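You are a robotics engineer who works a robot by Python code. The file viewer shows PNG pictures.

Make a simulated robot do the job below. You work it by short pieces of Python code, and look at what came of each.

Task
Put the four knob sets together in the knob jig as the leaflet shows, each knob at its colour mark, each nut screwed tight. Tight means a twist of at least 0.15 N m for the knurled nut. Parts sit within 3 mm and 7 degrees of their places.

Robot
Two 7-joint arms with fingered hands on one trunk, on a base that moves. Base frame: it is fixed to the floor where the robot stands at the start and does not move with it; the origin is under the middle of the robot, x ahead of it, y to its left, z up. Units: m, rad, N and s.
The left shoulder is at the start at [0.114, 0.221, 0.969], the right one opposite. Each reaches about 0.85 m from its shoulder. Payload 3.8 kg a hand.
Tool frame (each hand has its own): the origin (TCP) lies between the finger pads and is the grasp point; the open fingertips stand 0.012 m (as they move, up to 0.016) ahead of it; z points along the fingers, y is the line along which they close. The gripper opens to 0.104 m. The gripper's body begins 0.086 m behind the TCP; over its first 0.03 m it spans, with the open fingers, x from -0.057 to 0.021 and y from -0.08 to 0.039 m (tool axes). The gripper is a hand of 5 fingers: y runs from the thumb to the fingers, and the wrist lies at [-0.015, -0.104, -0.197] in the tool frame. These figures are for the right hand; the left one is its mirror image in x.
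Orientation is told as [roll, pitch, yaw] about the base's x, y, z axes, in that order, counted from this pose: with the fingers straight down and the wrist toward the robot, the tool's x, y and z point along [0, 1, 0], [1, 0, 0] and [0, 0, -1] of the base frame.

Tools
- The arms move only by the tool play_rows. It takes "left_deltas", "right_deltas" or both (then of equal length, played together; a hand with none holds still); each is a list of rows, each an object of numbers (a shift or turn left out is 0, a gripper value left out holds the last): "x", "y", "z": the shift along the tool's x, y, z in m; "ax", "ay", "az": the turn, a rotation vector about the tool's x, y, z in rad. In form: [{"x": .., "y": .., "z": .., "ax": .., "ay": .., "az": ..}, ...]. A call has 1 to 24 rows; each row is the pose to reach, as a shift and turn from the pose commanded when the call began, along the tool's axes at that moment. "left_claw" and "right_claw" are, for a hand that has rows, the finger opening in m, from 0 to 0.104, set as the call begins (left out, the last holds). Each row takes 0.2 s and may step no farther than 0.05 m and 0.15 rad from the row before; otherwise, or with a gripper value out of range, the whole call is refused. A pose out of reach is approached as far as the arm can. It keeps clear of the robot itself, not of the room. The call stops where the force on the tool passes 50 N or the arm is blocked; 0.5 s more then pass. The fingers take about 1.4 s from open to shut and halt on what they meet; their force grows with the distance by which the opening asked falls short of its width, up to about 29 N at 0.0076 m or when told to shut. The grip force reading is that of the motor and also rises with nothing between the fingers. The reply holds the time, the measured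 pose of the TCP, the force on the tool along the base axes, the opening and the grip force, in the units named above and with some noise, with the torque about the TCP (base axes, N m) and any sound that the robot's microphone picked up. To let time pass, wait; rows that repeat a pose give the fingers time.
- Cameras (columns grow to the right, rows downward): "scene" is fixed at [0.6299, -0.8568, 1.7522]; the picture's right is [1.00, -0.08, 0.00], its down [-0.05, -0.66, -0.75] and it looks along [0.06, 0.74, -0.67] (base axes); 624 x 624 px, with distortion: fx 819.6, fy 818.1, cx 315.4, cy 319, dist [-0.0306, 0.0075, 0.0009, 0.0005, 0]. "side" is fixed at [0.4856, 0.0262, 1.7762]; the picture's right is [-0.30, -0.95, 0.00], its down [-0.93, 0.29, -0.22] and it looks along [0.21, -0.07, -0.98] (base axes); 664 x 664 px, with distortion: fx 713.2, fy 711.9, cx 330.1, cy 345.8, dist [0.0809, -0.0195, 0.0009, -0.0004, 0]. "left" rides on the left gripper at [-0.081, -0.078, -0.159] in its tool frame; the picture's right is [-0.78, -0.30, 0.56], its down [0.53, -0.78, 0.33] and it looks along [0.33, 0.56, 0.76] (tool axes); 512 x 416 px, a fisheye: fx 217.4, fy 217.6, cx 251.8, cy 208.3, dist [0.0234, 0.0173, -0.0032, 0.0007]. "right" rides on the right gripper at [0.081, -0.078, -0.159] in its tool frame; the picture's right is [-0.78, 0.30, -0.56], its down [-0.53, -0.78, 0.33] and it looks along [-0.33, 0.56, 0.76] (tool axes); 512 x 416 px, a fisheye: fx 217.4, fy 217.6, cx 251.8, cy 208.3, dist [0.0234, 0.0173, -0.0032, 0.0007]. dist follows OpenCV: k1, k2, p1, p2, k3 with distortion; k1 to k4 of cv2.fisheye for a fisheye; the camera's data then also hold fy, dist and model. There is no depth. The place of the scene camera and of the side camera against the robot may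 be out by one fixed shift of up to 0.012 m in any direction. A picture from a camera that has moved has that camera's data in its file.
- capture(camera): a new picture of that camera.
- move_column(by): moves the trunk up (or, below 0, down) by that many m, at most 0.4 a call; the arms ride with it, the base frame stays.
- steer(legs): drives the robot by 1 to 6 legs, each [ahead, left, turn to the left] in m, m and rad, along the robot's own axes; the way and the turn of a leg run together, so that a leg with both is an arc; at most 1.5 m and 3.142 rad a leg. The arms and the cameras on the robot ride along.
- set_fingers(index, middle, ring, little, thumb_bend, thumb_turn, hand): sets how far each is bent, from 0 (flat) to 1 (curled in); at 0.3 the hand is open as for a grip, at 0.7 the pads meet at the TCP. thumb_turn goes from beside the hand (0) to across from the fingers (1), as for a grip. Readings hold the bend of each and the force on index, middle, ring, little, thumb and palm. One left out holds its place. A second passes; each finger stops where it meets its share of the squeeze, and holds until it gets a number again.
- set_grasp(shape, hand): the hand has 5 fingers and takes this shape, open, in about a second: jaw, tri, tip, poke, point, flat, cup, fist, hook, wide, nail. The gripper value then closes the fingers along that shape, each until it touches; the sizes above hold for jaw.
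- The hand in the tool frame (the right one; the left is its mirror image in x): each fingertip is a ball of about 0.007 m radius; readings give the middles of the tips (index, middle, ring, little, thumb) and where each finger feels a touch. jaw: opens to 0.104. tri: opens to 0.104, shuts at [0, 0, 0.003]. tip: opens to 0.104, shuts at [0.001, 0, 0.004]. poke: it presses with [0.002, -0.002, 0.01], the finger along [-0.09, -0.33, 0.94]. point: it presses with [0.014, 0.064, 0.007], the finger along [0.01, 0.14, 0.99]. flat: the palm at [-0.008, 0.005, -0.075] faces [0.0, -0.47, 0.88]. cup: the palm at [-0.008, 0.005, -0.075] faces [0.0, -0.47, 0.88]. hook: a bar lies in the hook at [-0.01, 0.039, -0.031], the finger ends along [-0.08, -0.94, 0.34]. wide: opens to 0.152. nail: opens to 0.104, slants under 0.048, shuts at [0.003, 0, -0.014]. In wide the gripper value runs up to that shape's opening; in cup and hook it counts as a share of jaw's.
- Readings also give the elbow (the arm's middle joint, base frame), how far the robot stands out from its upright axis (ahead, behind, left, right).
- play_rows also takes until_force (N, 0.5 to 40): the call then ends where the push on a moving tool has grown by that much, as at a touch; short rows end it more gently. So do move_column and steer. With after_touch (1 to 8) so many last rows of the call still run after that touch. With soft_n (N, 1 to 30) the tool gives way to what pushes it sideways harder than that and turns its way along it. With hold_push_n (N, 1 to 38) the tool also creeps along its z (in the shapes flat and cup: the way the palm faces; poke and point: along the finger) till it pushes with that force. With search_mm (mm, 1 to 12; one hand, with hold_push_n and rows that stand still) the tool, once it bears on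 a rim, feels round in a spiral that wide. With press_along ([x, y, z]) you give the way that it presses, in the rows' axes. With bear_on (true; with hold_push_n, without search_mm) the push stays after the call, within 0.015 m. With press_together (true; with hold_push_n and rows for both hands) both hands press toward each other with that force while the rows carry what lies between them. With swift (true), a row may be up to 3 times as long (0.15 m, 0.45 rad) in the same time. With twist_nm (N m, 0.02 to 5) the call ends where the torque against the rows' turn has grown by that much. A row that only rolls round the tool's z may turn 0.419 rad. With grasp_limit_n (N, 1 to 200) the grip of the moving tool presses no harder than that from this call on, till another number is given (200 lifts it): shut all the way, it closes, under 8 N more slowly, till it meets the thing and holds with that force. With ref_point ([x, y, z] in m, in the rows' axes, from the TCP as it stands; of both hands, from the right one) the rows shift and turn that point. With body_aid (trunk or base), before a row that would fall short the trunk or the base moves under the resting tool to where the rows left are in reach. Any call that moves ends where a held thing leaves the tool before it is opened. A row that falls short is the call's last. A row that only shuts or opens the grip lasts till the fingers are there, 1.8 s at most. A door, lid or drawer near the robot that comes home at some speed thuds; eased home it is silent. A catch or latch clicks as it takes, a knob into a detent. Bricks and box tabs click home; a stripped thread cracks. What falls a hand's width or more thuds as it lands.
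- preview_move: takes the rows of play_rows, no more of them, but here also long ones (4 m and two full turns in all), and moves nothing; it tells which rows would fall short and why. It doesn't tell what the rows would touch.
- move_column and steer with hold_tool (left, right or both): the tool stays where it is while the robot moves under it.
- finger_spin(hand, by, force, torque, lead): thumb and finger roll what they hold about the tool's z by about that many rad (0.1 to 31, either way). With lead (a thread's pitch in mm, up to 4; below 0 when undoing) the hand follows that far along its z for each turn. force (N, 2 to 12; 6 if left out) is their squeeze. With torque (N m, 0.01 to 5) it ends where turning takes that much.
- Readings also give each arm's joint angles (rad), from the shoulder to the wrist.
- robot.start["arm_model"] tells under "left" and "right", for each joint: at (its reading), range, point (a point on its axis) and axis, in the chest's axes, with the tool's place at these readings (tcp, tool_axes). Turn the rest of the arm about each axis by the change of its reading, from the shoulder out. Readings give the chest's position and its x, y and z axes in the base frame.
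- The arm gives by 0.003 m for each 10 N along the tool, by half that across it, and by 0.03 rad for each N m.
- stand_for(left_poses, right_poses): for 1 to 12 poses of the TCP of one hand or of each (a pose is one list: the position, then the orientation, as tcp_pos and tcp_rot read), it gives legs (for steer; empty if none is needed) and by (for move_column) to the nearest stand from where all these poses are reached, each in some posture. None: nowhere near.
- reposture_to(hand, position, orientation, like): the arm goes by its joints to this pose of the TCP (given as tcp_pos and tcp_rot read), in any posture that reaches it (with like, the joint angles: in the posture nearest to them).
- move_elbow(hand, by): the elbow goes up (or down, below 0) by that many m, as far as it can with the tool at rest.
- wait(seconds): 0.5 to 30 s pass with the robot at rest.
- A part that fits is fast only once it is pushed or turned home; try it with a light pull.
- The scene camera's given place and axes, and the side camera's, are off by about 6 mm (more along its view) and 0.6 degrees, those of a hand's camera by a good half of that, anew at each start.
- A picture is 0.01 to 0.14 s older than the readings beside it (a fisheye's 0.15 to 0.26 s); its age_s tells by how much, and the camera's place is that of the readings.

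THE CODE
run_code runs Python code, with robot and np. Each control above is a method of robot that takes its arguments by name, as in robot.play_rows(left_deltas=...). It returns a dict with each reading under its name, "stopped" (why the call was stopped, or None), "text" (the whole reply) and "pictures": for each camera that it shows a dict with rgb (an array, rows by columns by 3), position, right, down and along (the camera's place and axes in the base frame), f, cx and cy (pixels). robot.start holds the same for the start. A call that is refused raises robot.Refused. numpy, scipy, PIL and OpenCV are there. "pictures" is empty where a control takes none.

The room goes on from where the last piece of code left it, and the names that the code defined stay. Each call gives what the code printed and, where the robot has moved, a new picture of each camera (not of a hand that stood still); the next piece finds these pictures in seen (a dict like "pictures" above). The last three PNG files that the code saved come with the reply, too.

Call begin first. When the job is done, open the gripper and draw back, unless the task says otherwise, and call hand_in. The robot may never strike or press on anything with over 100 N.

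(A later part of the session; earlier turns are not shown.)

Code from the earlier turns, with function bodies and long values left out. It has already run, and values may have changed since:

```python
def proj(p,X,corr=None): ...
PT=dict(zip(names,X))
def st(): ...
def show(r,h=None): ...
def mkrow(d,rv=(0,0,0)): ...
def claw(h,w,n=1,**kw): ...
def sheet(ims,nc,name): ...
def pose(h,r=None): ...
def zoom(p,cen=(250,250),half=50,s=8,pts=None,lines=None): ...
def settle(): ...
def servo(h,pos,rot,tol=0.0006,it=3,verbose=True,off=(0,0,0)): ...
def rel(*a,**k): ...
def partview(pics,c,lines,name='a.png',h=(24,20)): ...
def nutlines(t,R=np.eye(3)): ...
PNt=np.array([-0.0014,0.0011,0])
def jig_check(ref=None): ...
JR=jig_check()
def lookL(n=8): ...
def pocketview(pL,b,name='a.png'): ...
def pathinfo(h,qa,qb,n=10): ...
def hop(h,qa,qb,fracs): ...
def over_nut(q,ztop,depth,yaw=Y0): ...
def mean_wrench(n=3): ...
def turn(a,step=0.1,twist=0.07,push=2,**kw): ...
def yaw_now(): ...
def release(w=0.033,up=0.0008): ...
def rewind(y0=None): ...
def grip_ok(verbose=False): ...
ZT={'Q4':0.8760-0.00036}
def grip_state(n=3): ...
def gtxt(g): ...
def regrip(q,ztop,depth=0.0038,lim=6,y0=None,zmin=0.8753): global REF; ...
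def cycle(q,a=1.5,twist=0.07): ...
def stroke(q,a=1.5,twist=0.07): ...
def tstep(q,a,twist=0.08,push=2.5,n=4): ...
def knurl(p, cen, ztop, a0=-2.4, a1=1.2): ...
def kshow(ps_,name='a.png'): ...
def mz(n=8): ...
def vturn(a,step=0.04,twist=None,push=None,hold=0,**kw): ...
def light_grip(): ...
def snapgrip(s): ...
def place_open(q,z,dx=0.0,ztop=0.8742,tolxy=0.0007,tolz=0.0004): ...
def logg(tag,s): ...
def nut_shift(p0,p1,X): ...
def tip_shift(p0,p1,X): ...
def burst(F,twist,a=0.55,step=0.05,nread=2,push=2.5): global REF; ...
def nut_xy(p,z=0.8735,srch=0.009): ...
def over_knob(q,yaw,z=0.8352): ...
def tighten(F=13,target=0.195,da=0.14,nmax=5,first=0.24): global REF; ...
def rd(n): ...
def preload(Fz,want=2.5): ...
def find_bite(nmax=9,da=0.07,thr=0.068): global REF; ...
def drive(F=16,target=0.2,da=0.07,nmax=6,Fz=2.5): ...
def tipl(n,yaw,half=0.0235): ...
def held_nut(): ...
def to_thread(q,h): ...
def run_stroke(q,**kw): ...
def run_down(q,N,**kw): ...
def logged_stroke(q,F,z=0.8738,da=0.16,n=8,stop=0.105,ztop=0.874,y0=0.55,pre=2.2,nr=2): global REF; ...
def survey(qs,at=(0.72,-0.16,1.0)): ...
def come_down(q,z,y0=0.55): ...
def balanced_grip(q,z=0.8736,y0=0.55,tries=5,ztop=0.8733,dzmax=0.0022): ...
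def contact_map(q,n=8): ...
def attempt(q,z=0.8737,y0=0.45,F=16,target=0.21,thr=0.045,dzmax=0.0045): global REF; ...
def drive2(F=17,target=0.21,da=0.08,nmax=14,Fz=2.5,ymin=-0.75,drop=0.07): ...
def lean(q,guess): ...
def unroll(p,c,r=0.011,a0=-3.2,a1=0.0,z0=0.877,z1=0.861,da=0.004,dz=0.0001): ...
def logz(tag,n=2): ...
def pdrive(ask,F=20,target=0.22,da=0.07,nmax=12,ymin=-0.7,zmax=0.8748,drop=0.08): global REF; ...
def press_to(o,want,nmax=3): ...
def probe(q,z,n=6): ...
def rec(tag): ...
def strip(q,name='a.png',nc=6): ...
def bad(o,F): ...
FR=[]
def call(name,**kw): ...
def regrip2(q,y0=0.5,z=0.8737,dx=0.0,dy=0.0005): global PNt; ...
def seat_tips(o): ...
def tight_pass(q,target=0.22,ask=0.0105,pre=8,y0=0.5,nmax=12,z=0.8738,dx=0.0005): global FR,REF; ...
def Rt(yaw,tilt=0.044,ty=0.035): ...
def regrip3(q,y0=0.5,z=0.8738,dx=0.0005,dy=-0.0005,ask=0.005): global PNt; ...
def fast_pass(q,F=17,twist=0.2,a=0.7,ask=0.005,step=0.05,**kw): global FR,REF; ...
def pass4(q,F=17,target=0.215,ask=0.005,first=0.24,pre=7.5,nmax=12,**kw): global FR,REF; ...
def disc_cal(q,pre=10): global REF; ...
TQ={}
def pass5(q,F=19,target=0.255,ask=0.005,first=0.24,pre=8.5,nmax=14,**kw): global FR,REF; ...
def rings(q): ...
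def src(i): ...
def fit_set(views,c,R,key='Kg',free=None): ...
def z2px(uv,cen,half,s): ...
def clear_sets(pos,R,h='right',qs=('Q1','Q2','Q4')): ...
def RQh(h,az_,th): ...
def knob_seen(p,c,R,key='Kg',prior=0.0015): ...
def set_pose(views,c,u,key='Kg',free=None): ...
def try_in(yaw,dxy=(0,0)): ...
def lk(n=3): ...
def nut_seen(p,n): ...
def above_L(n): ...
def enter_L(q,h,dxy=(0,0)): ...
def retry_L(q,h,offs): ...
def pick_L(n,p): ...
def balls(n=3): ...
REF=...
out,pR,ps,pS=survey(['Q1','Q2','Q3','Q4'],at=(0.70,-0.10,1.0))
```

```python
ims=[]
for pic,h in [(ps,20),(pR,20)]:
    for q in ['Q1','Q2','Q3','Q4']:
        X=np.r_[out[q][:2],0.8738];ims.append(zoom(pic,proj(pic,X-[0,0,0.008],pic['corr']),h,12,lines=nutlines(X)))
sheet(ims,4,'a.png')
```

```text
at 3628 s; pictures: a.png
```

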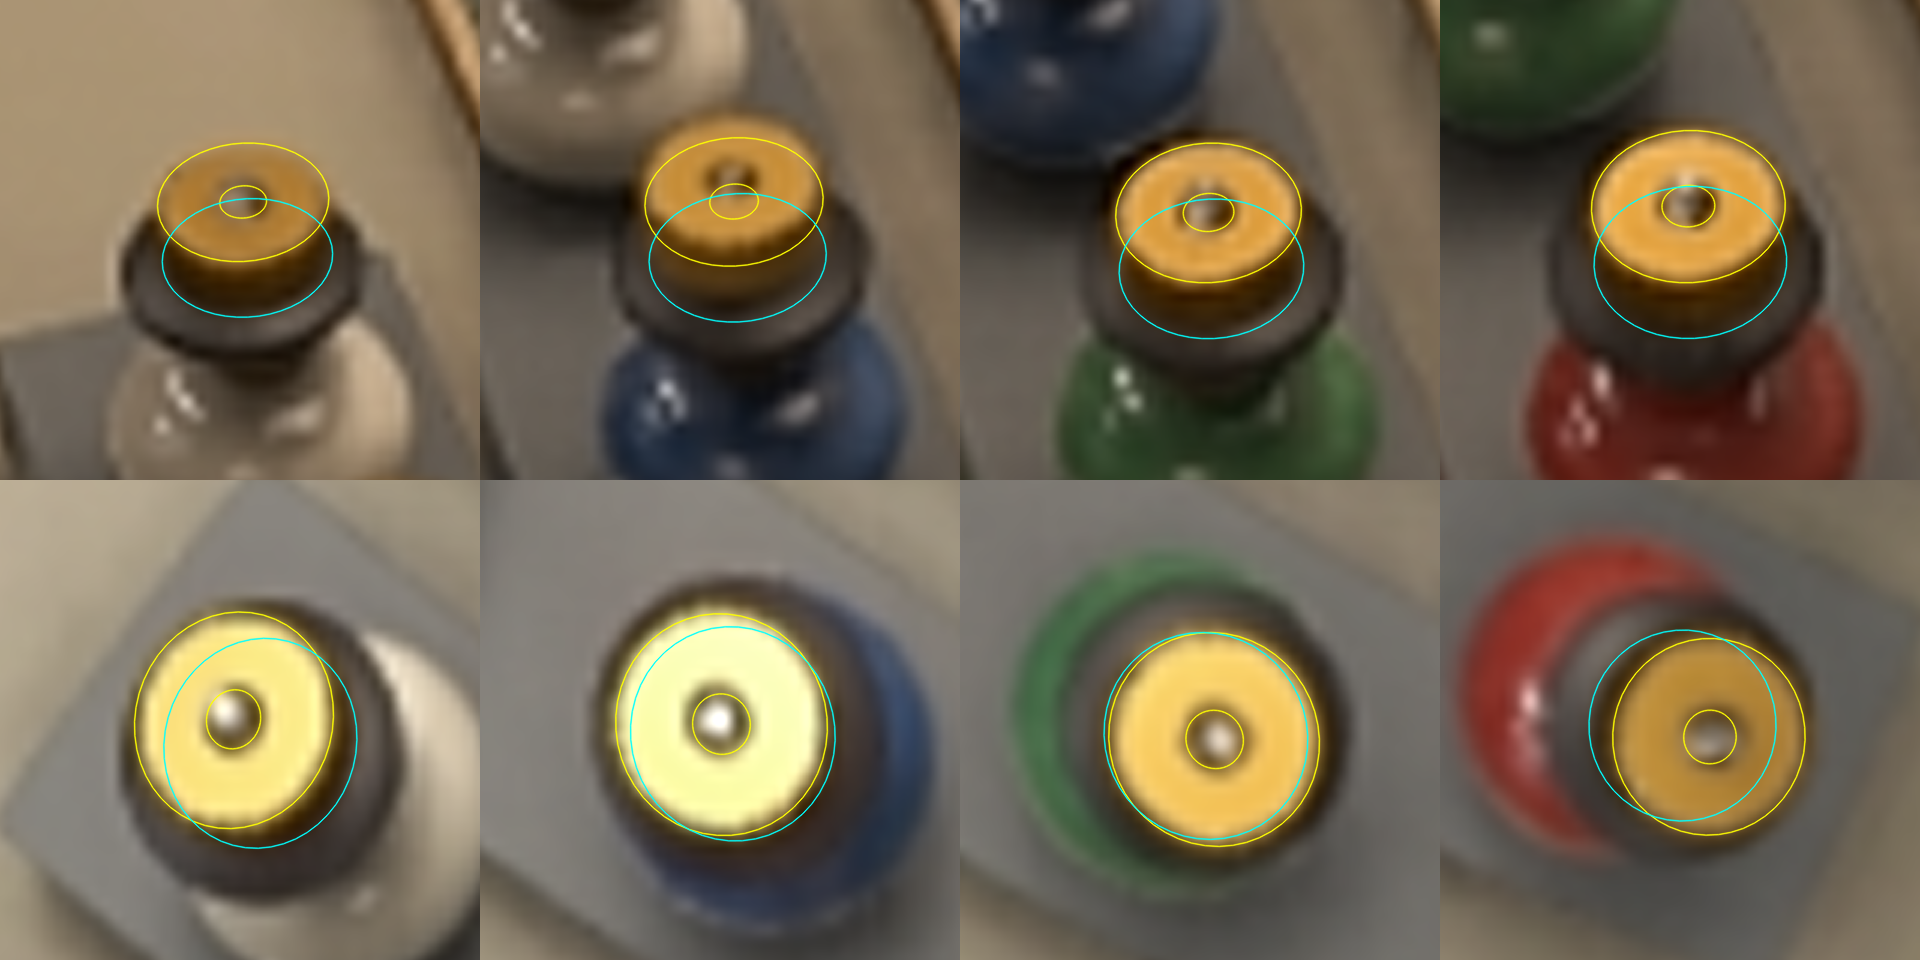

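```python
ZT['Q2']=0.8774;PT['Q2']=PT['Q2']+[0.0001,-0.0002,0]
come_down('Q2',ZT['Q2']-0.0014,y0=0.55)
run_down('Q2',3);show(st(),'right')
```

```text
err [ 0.1  0.  -0.2] k 2 nut [-0.6  0.3] s 2.7
   turned 1.40  M 0.050 Fz 0.3 dz [-0.7 -0.6 -0.4] [-0.5 -1.4  1.1] f [3.9, 3.2, 6.4] est top 0.8772 
  err [-0.  -0.5  0.4] k 2 nut [-0.8 -0.5] s 2.7
   turned 1.40  M -0.005 Fz 0.8 dz [0.2 0.  0.5] [ 0.4  0.4 -0.1] f [2.0, 3.3, 4.8] est top 0.8770 
  err [-0.5  0.2 -0.4] k 2 nut [-0.9 -0.1] s 2.7
   turned 1.40  M 0.010 Fz 1.5 dz [-1.   0.3  0. ] [ 1.1  0.4 -0.7] f [4.6, 3.8, 7.4] est top 0.8768 
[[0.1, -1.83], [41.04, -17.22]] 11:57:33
t=3675.0 stopped=None
 right pos [ 0.5997 -0.0033  0.8774] rot [-0.033 -0.05   0.547] F [-0.4, -0.8, 0.3] M [-0.01, -0.04, 0.01] w 0.0329 gf 0.2 ff [0.0, 0.0, 0.0, 0.0, 0.1, 0.2] q [ 1.94  0.75 -2.2   2.25 -2.5   0.83 -1.76]
at 3675 s; pictures: scene, right, side, a.png
```

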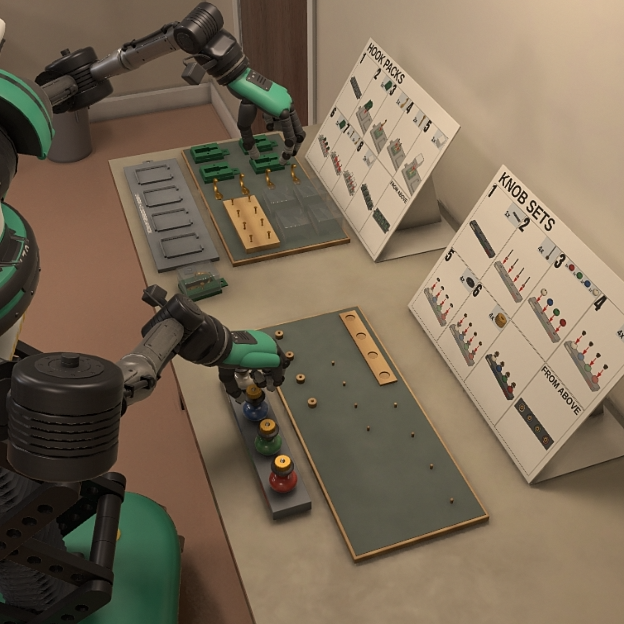

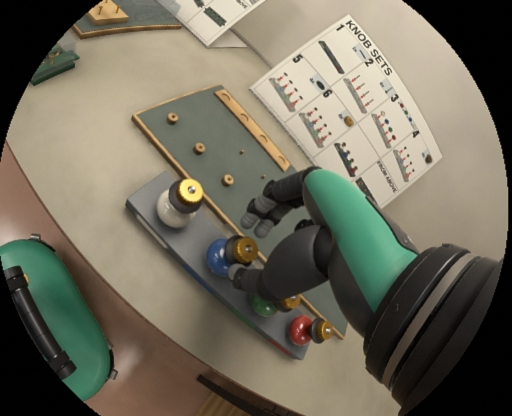

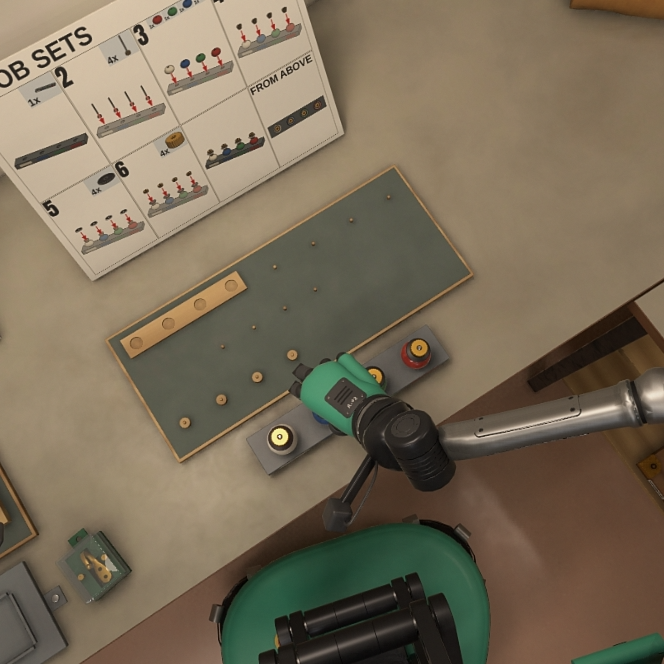

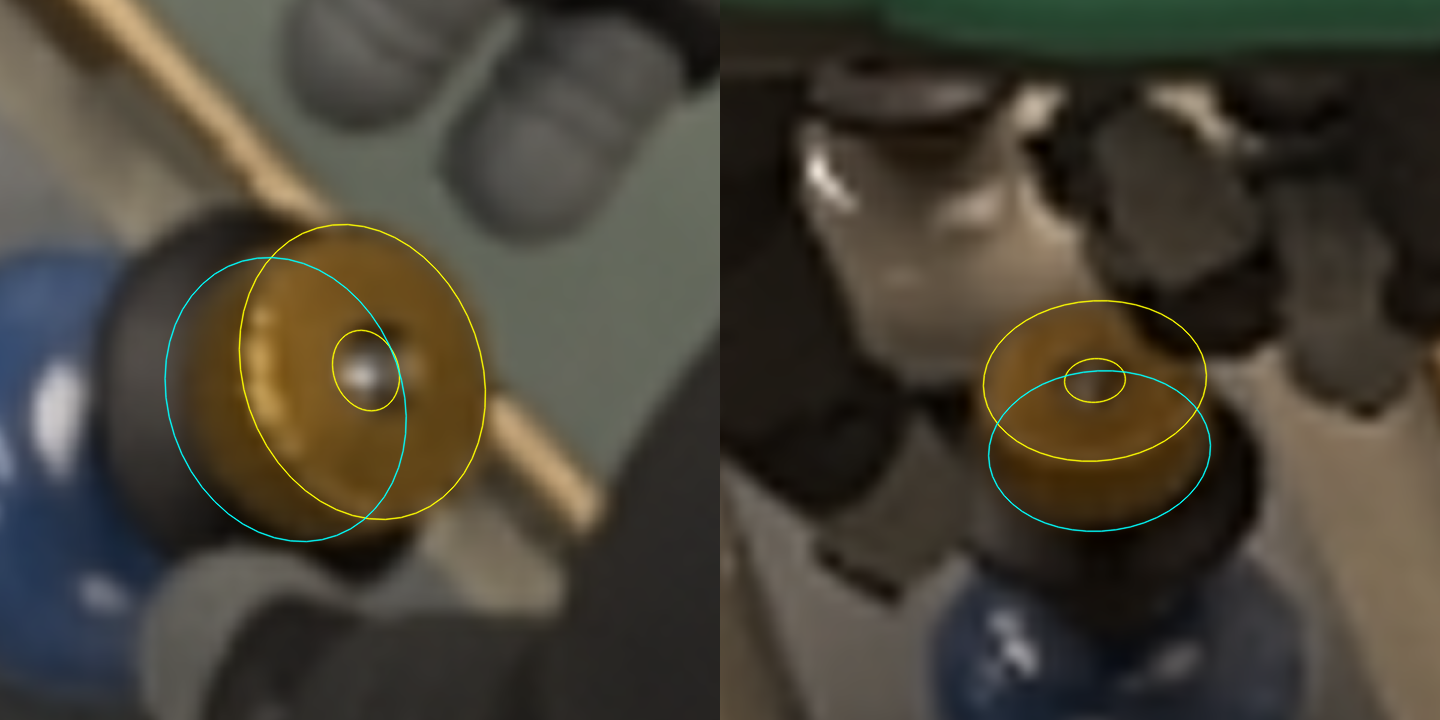

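```python
PT['Q1']=np.array([0.5807,0.0627,0.822])
def level(q): return servo('right',np.r_[PT[q][:2],max(ZT[q]-0.001,0.874)-0.0035],Rt(0.55),off=PNt+[0,0,0.0035],tol=0.001,it=1,verbose=False)
level('Q2');run_down('Q2',4)
level('Q2');run_down('Q2',4)
```

```text
err [-0.1  0.3  0.1] k 0 nut [-0.8 -0.3] s 2.7
   turned 1.39  M 0.035 Fz 1.7 dz [-1.3 -0.3  0.1] [ 0.7 -1.1  1.6] f [3.3, 4.1, 7.0] est top 0.8767 
  err [-0.7  0.4  0.3] k 0 nut [-0.7 -0.3] s 2.9
   turned 1.40  M 0.005 Fz 1.6 dz [ 0.  -0.2 -0.5] [-1.   1.   1.5] f [3.4, 2.6, 7.0] est top 0.8765 
  err [-0.4  0.4  0.1] k 3 nut [-0.7 -0.3] s 3.0
   turned 1.40  M 0.000 Fz 0.7 dz [-0.1 -0.3  0.7] [ 0.4 -1.1 -0.1] f [4.7, 3.0, 7.1] est top 0.8763 
  err [0.3 0.  0.6] k 2 nut [-0.8 -0.5] s 2.6
   turned 1.40  M 0.025 Fz 1.5 dz [ 0.2 -0.8  0. ] [0.7 0.4 0.5] f [2.8, 4.6, 5.6] est top 0.8761 
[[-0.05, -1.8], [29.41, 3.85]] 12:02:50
  err [-0.5 -0.1 -0.1] k 0 nut [-1.   0.1] s 2.6
   turned 1.40  M 0.025 Fz 1.2 dz [-0.2 -0.4  0.2] [ 0.1 -0.2  0.9] f [4.1, 2.2, 5.7] est top 0.8759 
  err [ 0.4 -0.8  0.1] k 5 nut [-0.9 -0.5] s 3.0
   turned 1.40  M 0.015 Fz 0.9 dz [-0.6 -0.2  2.6] [-0.6 -1.   1.8] f [3.3, 4.3, 7.5] est top 0.8757 
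  err [-0.2 -0.5  0.6] k 2 nut [-0.4 -0.2] s 2.9
   turned 1.40  M 0.020 Fz 1.4 dz [-0.6  1.5 -0.1] [ 0.6 -0.2  0.1] f [3.3, 4.8, 6.1] est top 0.8755 
  err [-0.2  0.3  0.4] k 0 nut [-0.9 -0.1] s 2.8
   turned 1.40  M 0.000 Fz 1.6 dz [-0.3  0.3 -0.9] [-0.9  2.4 -0.2] f [4.5, 3.4, 5.7] est top 0.8753 
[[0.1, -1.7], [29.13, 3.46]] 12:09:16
at 3785 s; pictures: scene, side, a.png
```

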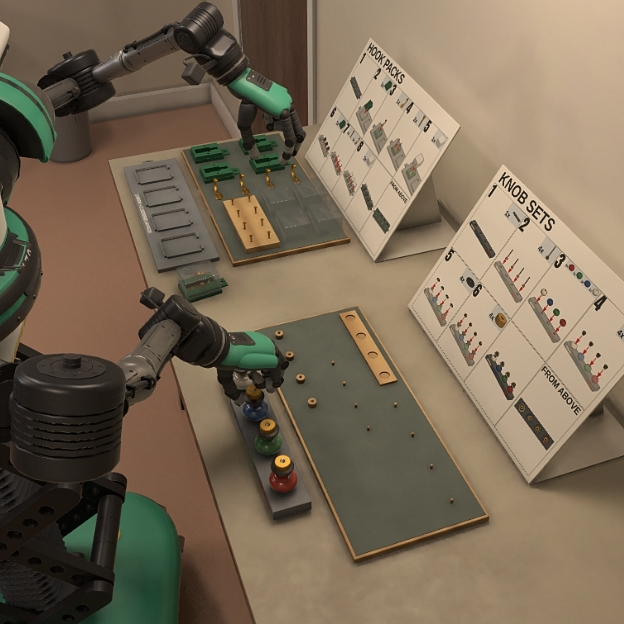

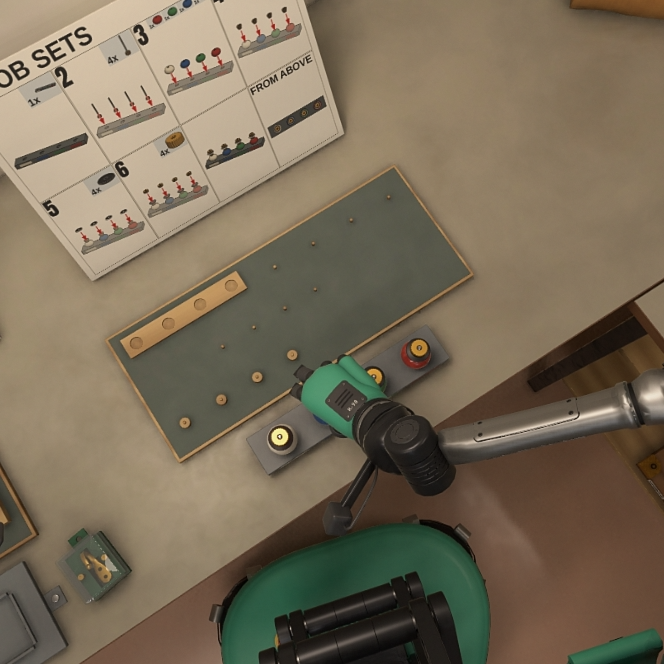

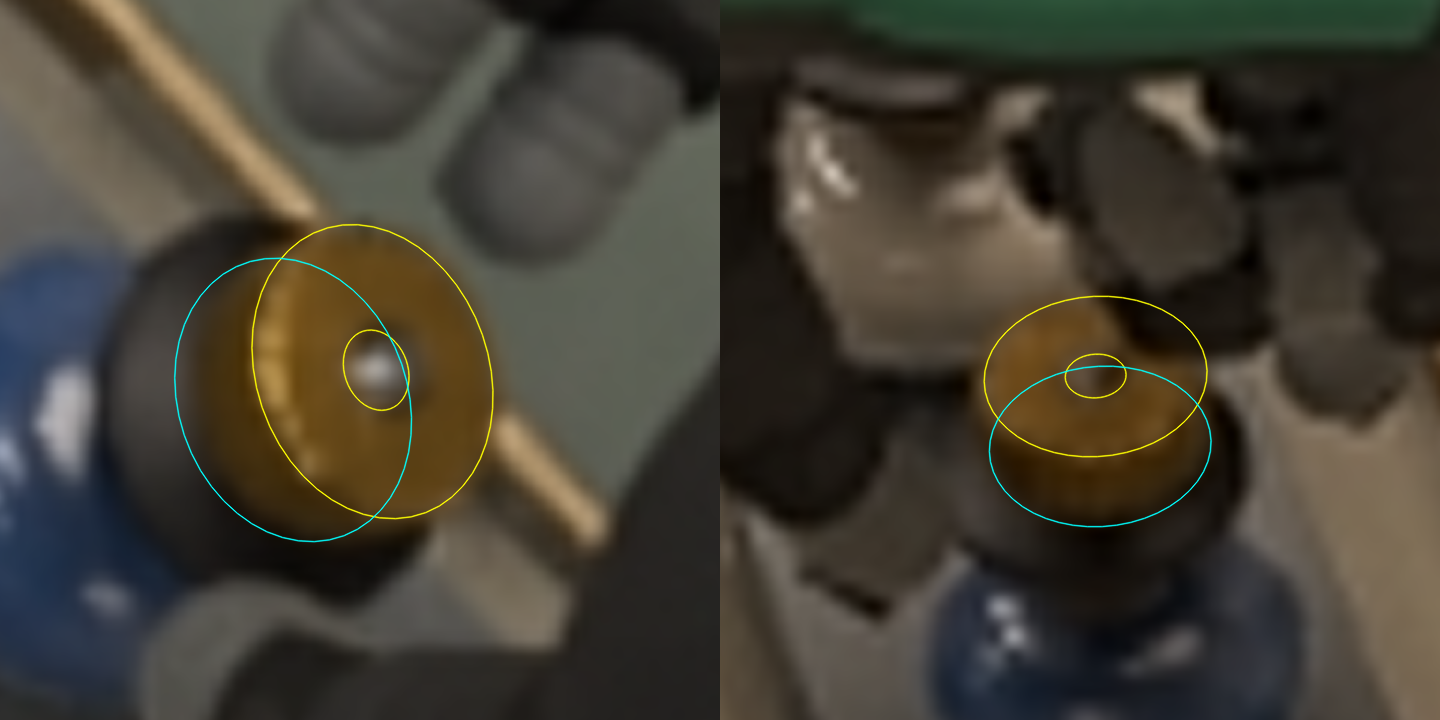

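```python
ZT['Q2']+=0.0002
level('Q2');run_down('Q2',4)
level('Q2');run_down('Q2',4)
```

```text
err [ 0.1  0.4 -0.6] k 0 nut [-0.7 -0.6] s 2.7
   turned 1.40  M 0.055 Fz 2.4 dz [0.1 0.5 0.5] [-0.1  0.2  0.5] f [3.1, 4.2, 6.4] est top 0.8754 
  err [-0.3  0.5 -0.4] k 0 nut [-0.9 -0.1] s 2.9
   turned 1.40  M 0.020 Fz 2.3 dz [-0.9 -0.5  0.3] [-1.  -1.1  0.3] f [2.6, 3.8, 6.8] est top 0.8752 
  err [-0.   0.5 -0.3] k 1 nut [-0.6 -0.3] s 3.0
   turned 1.40  M 0.015 Fz 4.2 dz [-1.5 -0.1 -1. ] [0.  2.  1.8] f [3.4, 4.0, 7.6] est top 0.8750 
  err [0.7 0.4 0.3] k 2 nut [-0.5 -0.4] s 3.0
   turned 1.40  M 0.025 Fz 1.4 dz [-0.2 -0.8 -0.6] [-0.3 -0.5  0.7] f [3.1, 3.3, 5.0] est top 0.8748 
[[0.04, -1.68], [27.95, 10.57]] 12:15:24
  err [ 0.  -0.3  0.3] k 3 nut [-0.2 -0.1] s 2.7
   turned 1.40  M 0.005 Fz 1.1 dz [-0.5  0.2  0.9] [0.7 1.1 1.8] f [3.6, 3.0, 8.0] est top 0.8746 
  err [0.  0.3 0.5] k 0 nut [-0.6 -0.2] s 3.1
   turned 1.40  M 0.030 Fz 1.5 dz [ 0.2  6.3 -1.4] [-0.4  1.4 -1. ] f [2.7, 3.2, 3.9] est top 0.8744 
  err [0.7 0.5 0.4] k 3 nut [-0.7 -0. ] s 2.9
   turned 1.40  M 0.015 Fz 1.8 dz [-0.4  2.6  0.9] [ 0.1 -0.7  1.7] f [3.7, 3.5, 6.3] est top 0.8742 
  err [-0.9 -0.2  0.1] k 0 nut [-0.9 -0.4] s 3.3
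   turned 1.40  M 0.055 Fz 2.7 dz [-0.9  1.8  0.1] [-0.6  3.4  0.7] f [3.6, 5.1, 6.2] est top 0.8740 
stop: torque
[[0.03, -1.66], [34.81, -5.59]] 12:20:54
at 3893 s; pictures: scene, side, a.png
```

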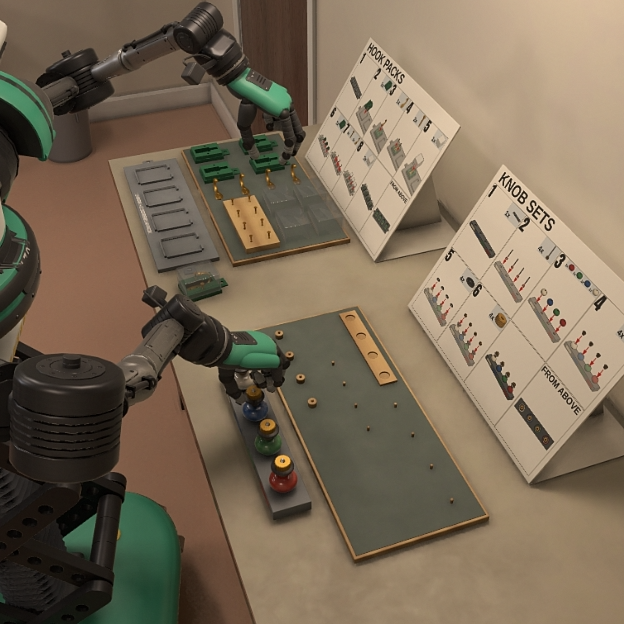

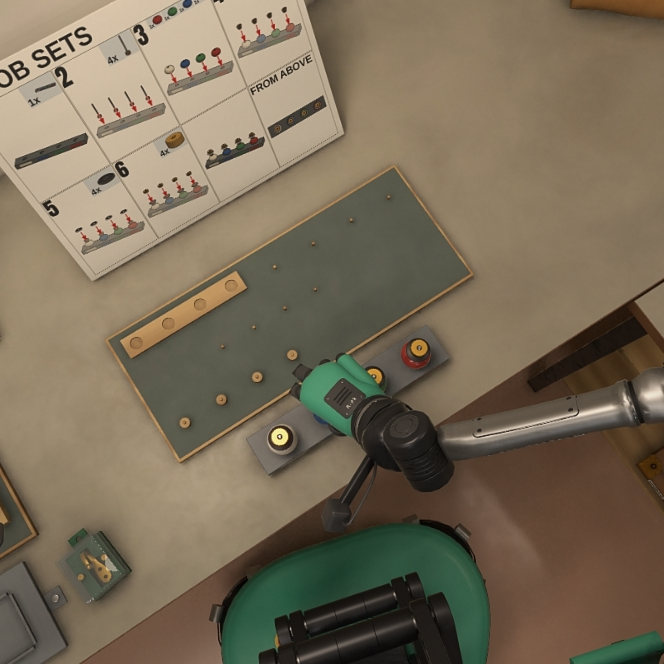

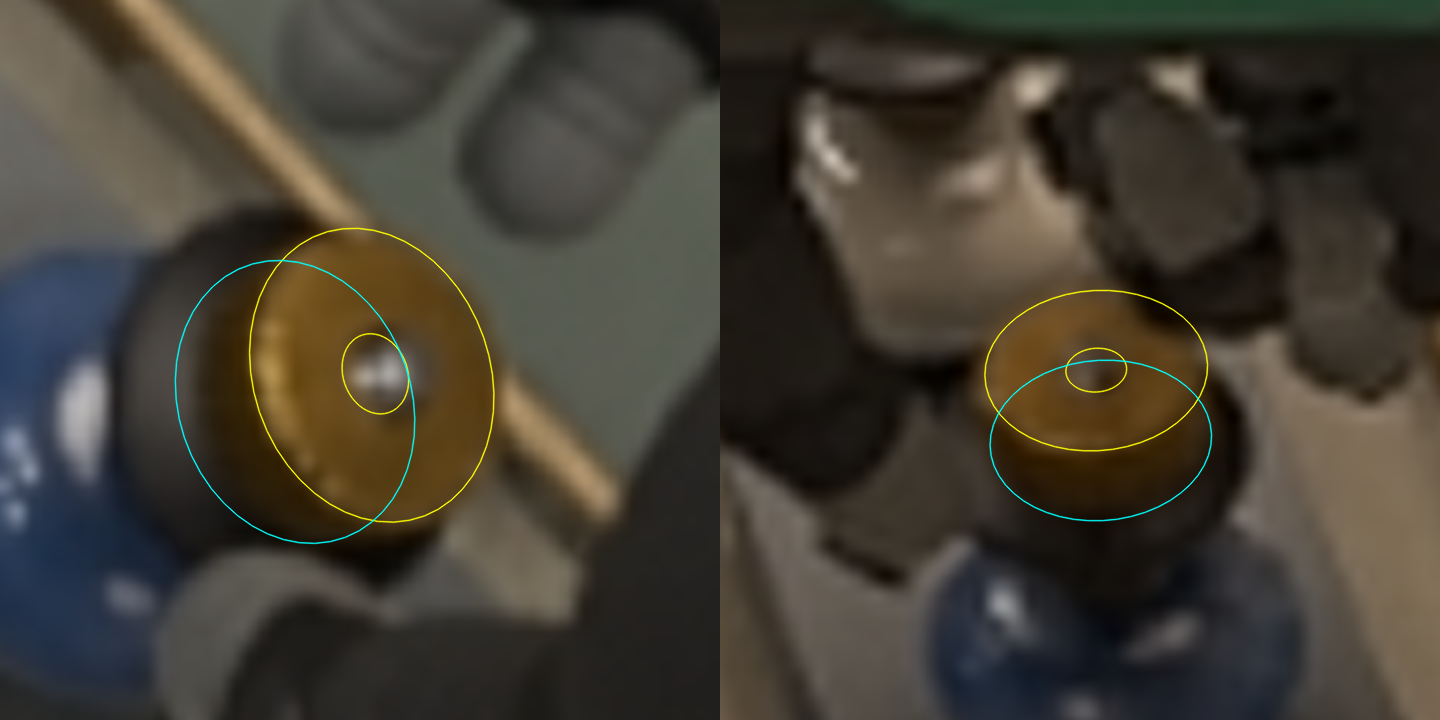

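```python
ZT['Q2']=0.8744
level('Q2');run_down('Q2',3)
```

```text
err [-0.1 -0.2 -0.5] k 0 nut [-1.  -0.2] s 3.2
   turned 1.40  M 0.025 Fz 1.3 dz [ 0.   0.  -1.4] [ 0.7 -0.5  1.2] f [5.2, 2.3, 6.1] est top 0.8742 
  err [ 0.3 -0.2  0. ] k 0 nut [-1.  -0.2] s 3.4
   turned 1.40  M 0.020 Fz 2.6 dz [-0.7  0.   0.9] [0.4 1.6 0.9] f [2.8, 3.4, 7.8] est top 0.8740 
  err [0.1 0.7 0.4] k 0 nut [-0.5 -0.4] s 3.5
   turned 1.40  M 0.025 Fz 1.4 dz [0.7 0.  0.8] [0.  0.8 1.7] f [2.6, 1.8, 4.9] est top 0.8738 
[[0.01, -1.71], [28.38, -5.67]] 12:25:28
at 3933 s; pictures: scene, side, a.png
```

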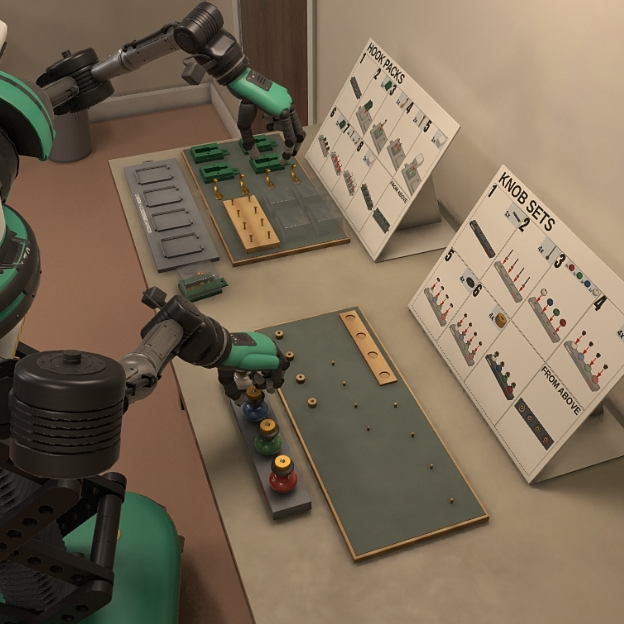

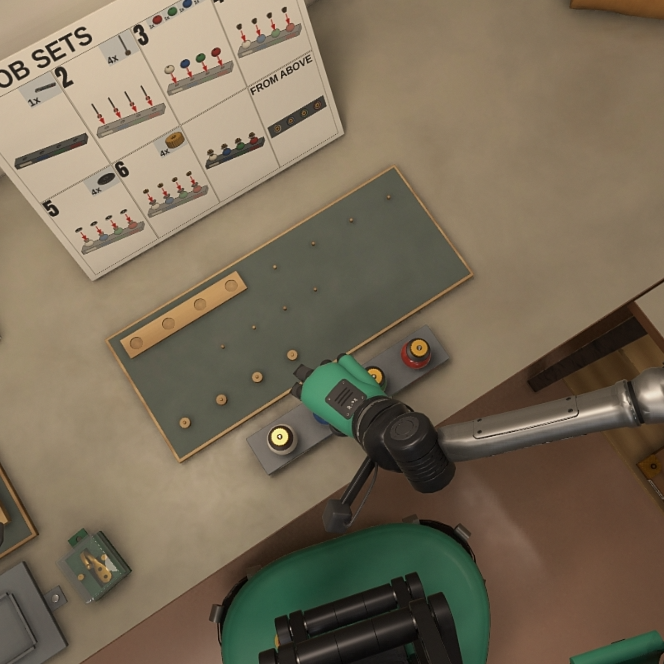

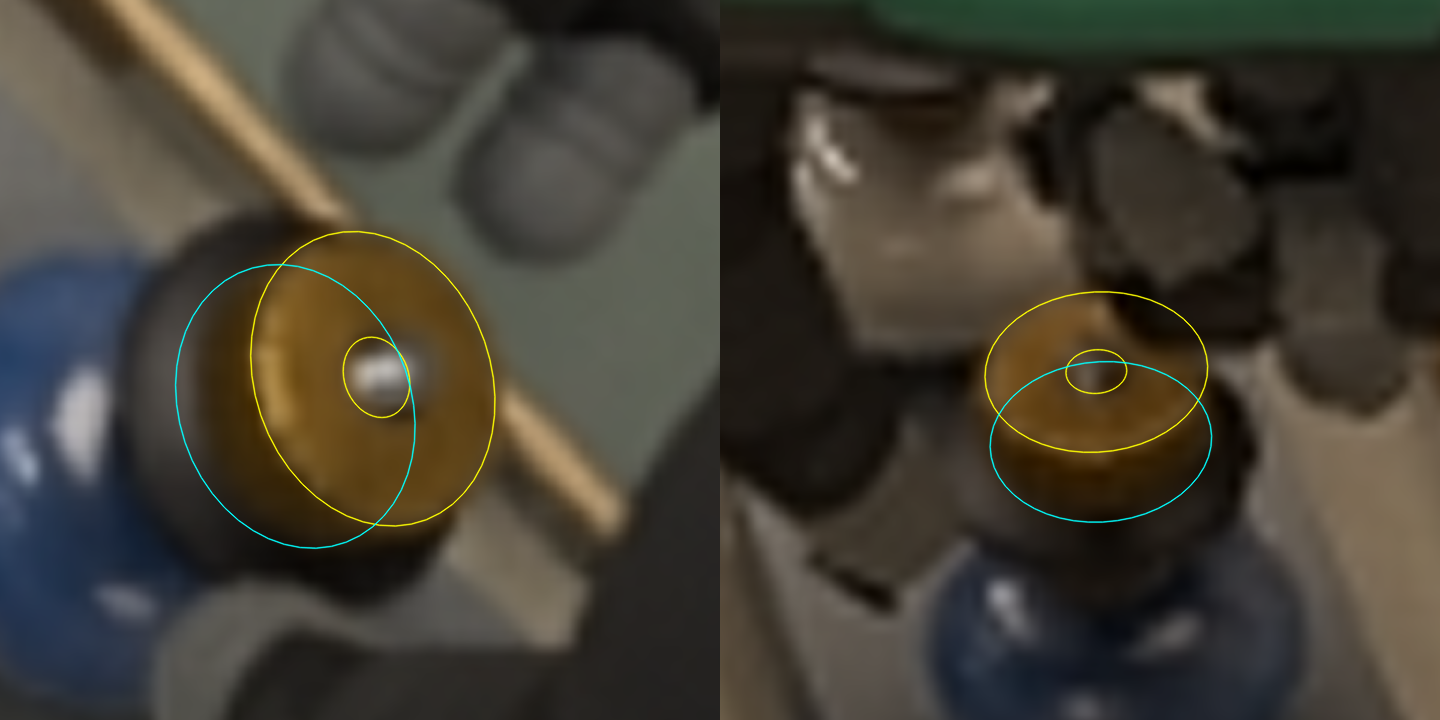

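```python
ZT['Q2']=0.8742;PT['Q2']=PT['Q2']+[-0.0004,0,0]
level('Q2');run_down('Q2',3)
```

```text
err [ 0.2  0.4 -0.5] k 0 nut [-0.6 -0.6] s 3.2
   turned 1.40  M 0.080 Fz 0.9 dz [ 0.5 -1.5 -0.5] [ 0.1 -0.6 -0.3] f [5.1, 2.5, 6.2] est top 0.8740 
stop: torque
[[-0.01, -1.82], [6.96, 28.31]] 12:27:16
at 3947 s; pictures: scene, side, a.png
```

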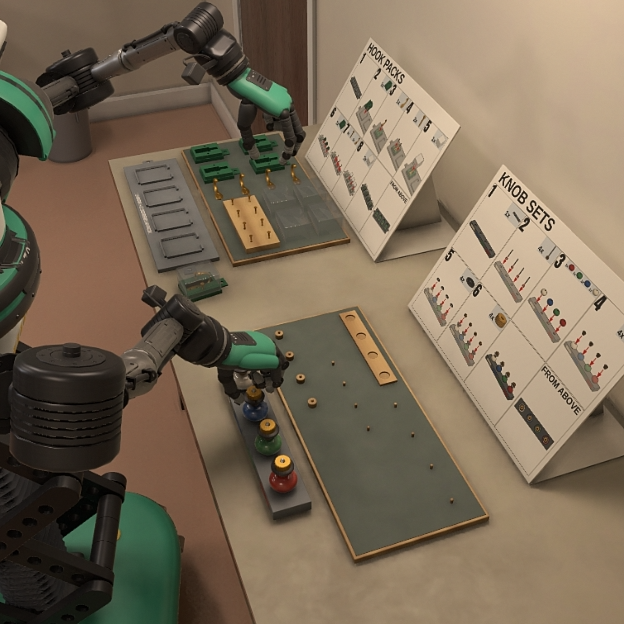

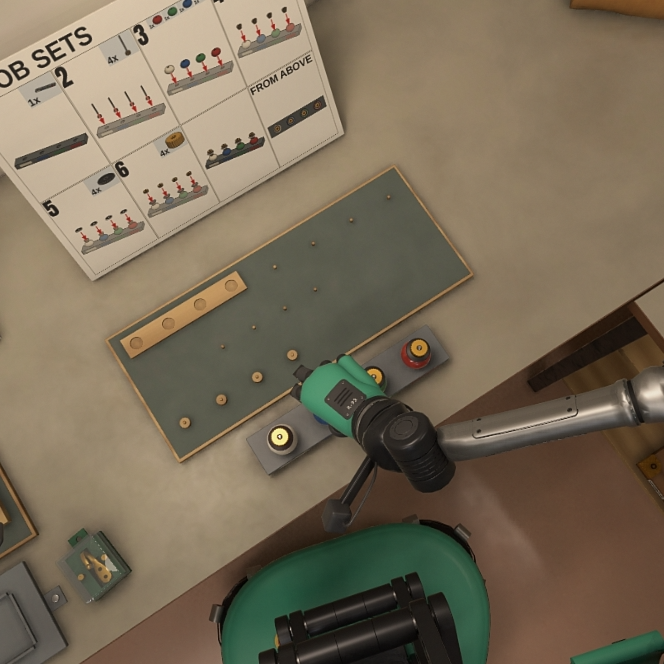

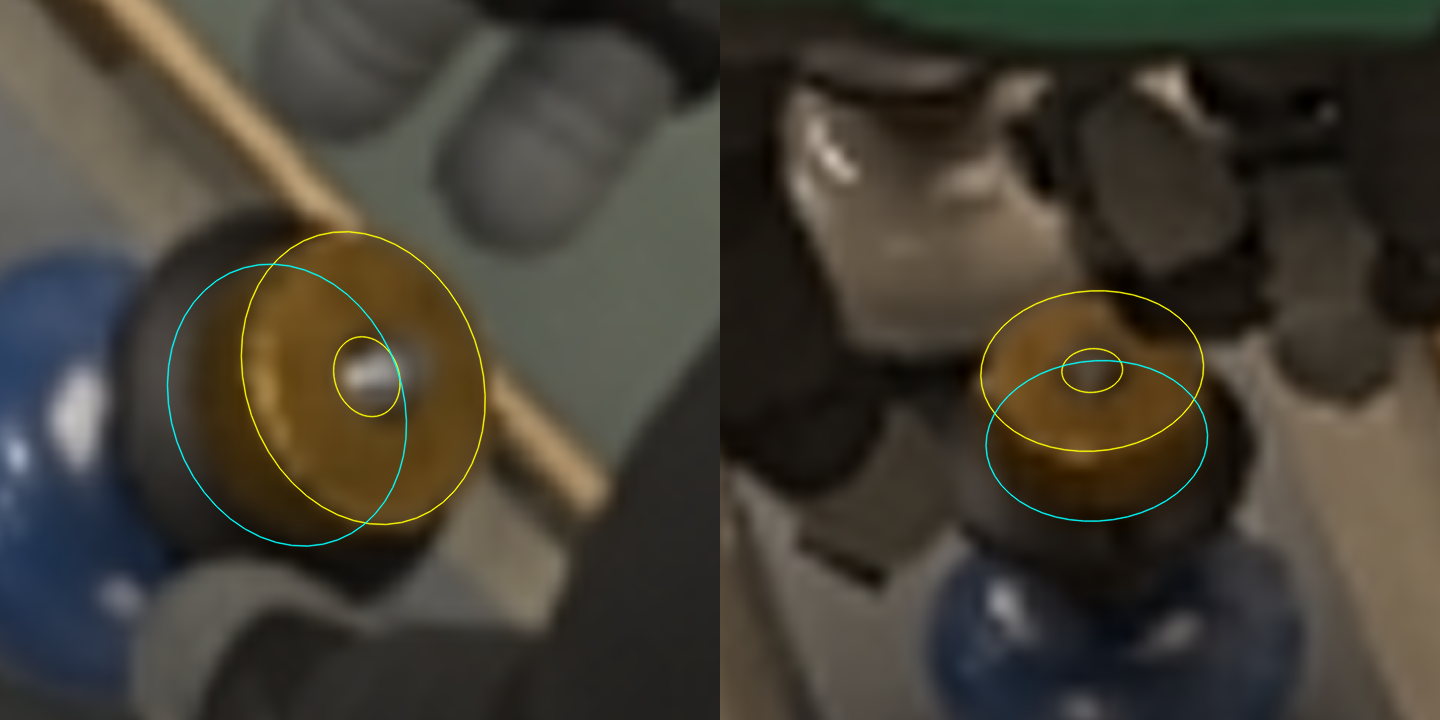

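```python
print(TQ)
def let_go(q,ask=0.005):
    claw('right',ask,n=2,grasp_limit_n=4);rel('right',[0,0,0.002],n=2);release(up=0);settle();rec('open');strip(q,nc=4)
def pass6(q,F=17,net=0.17,ask=0.005,first=0.24,pre=7.5,nmax=14,**kw):
    global REF,FR;REF=[-0.0003,0,0];FR=[]
    o=regrip3(q,ask=ask,**kw);rec('light');res=None;Ms=[];safe=True;thmin=1
    o,ok=seat_tips(o)
    if ok and not bad(o,20):
        rel('right',[0,0,-0.001 if o['F'][2]<7.0 else 0],n=3,right_claw=ask,grasp_limit_n=F);o=logz('squeeze',1);rec('squeezed')
        for k in range(nmax):
            thmin=min(thmin,o['P'][2,0])
            b=bad(o,max(o['f'][2],15)) or (o['rad']<0.0132 and 'sunk in') or (o['yaw']<-0.62 and 'end of turn') or (o['f'][0]>16 and 'index high') or (o['M']>0.16 and o['P'][2,0]-thmin>0.0016 and 'thumb creeping')
            if b:
                print('  stop',b);safe=b not in('lost touch','sideways','sunk in');break
            tgt=net+0.0065*max(o['F'][2],0)
            if o['M']>tgt-0.01:
                o2=logz('hold',3);m=(o2['M']*3+o['M']*2)/5;fz=float(o2['F'][2]);Ms.append((round(m,3),round(fz,1),'hold'));o=o2
                if m>net+0.0065*fz-0.005 or m>0.235: res=Ms[-1];break
            da=first if k==0 else 0.12 if o['M']<0.13 else 0.07 if o['M']<0.18 else 0.04
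            dz=np.clip((pre-o['F'][2])*0.0003,0,0.001);n=int(np.ceil(da/0.05));ax=pose('right')[1].T@np.array([0,0,-1.])
            r=call('play_rows',right_deltas=[mkrow(ax*dz*(i+1)/n,ax*da*(i+1)/n) for i in range(n)],ref_point=[REF[0],REF[1],0.0035])
            o=logz('turn (%.2f)'%r['right_moment'][2],1);o['M']=(o['M']+r['right_moment'][2])/2;Ms.append((round(o['M'],3),round(float(o['F'][2]),1)))
    rec('end');print('  torques',Ms,'result',res);TQ.setdefault(q,[]).append(Ms)
    if safe: let_go(q,ask)
    else: strip(q,nc=4);print('  FINGERS STILL SHUT')
    return res
print(np.mean([settle()['right_moment'][2] for i in range(6)]))
```

```text
{'Q3': [[(0.09, 8.2), (0.155, 10.9), (0.215, 10.4), (0.24, 11.1), (0.015, 4.4)]]}
0.0
at 3950 s; pictures: scene, side
```

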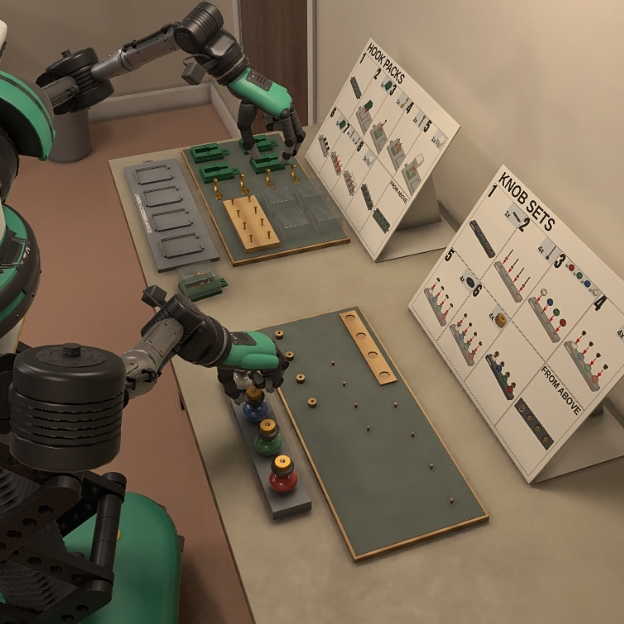

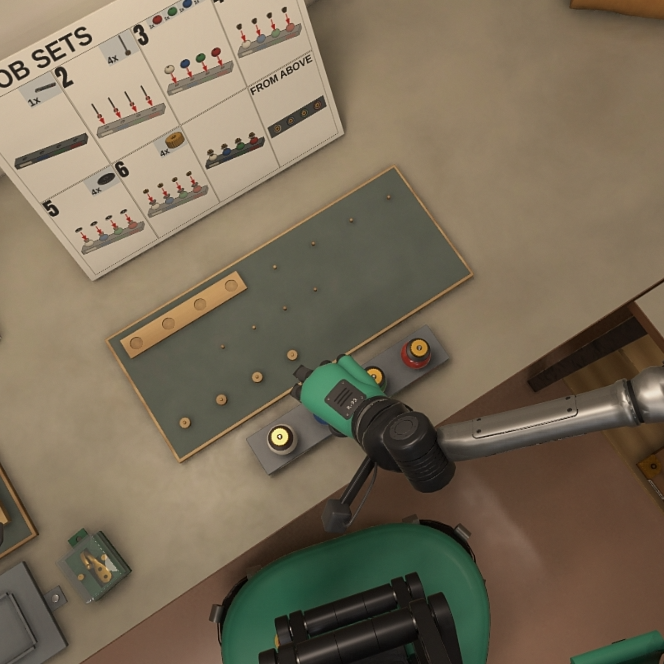

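```python
res=pass6('Q2',F=17,net=0.17,dx=0.0008)
```

```text
err [-0.1 -0.1  0.1] k 2 nut [-0.7 -0.4] s 3.3
  light yaw 0.50 M 0.000 Fz -0.1 Fxy [ 0.4 -0.5] z 4.3 w 13.1 f [2.4 0.8 3.6] cen [-1.7  1. ] thx -0.5 rad 16.8 ball [-0.6  0.8  0.3] touch [ 0.   1.8 -1.3]
  seat yaw 0.50 M 0.000 Fz 2.2 Fxy [ 0.4 -0.7] z 3.9 w 13.3 f [2.5 2.  4.4] cen [-2.3  0.8] thx -0.5 rad 16.7 ball [-0.6  0.4 -0.2] touch [-1.6 -3.4 -1.7]
  seat yaw 0.50 M 0.040 Fz 4.9 Fxy [-0.1 -0.5] z 4.5 w 13.5 f [2.5 2.8 5.2] cen [-1.6  0.6] thx -0.5 rad 16.5 ball [0.  1.6 0.5] touch [-0.2 -3.  -2.1]
  seat yaw 0.50 M 0.000 Fz 7.5 Fxy [-0.2 -0.6] z 4.3 w 13.8 f [2.3 3.7 6.1] cen [-1.5  0.1] thx -0.6 rad 16.1 ball [ 0.8  1.8 -0.1] touch [-1.1 -4.5 -2.6]
  squeeze yaw 0.50 M -0.010 Fz 5.5 Fxy [-0.6  0.3] z 4.2 w 12.2 f [ 9.4  9.5 19.2] cen [-1.9  1.3] thx -1.0 rad 15.5 ball [-1.   2.6  1.5] touch [-2.6  0.3  0.2]
  turn (0.10) yaw 0.27 M 0.060 Fz 5.2 Fxy [ 0.4 -1.3] z 4.3 w 12.5 f [10.1  8.7 21.5] cen [-1.5  1.9] thx -1.6 rad 15.3 ball [1.  2.8 1.7] touch [-1.9 -0.4  0.2]
  turn (0.12) yaw 0.14 M 0.080 Fz 7.6 Fxy [-1.1 -3. ] z 4.4 w 12.0 f [ 9.4  8.7 24.7] cen [-1.4  1.9] thx -1.6 rad 15.3 ball [0.7 2.7 1.9] touch [-2.5 -0.4  0.3]
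  turn (0.13) yaw 0.03 M 0.100 Fz 7.5 Fxy [-2.  -1.5] z 4.3 w 12.8 f [11.3  8.3 23.3] cen [-0.6  1.1] thx -0.2 rad 15.2 ball [0.6 2.4 1.1] touch [-1.5 -0.1  0.2]
  turn (-0.01) yaw -0.10 M 0.020 Fz 10.0 Fxy [0.7 0.5] z 6.3 w 10.7 f [ 8.2 10.7 17.3] cen [-2.3  3.2] thx 2.9 rad 12.6 ball [3.5 3.1 4.7] touch [ 0.2 -2.6  0.9]
  stop rode up
  torques [(0.08, 5.2), (0.1, 7.6), (0.115, 7.5), (0.005, 10.0)] result None
[('light', 0.0, 0.0), ('squeezed', 0.13, -0.2), ('end', 0.15, -0.17), ('open', -0.15, -0.14)]
at 3979 s; pictures: scene, right, side, a.png
```

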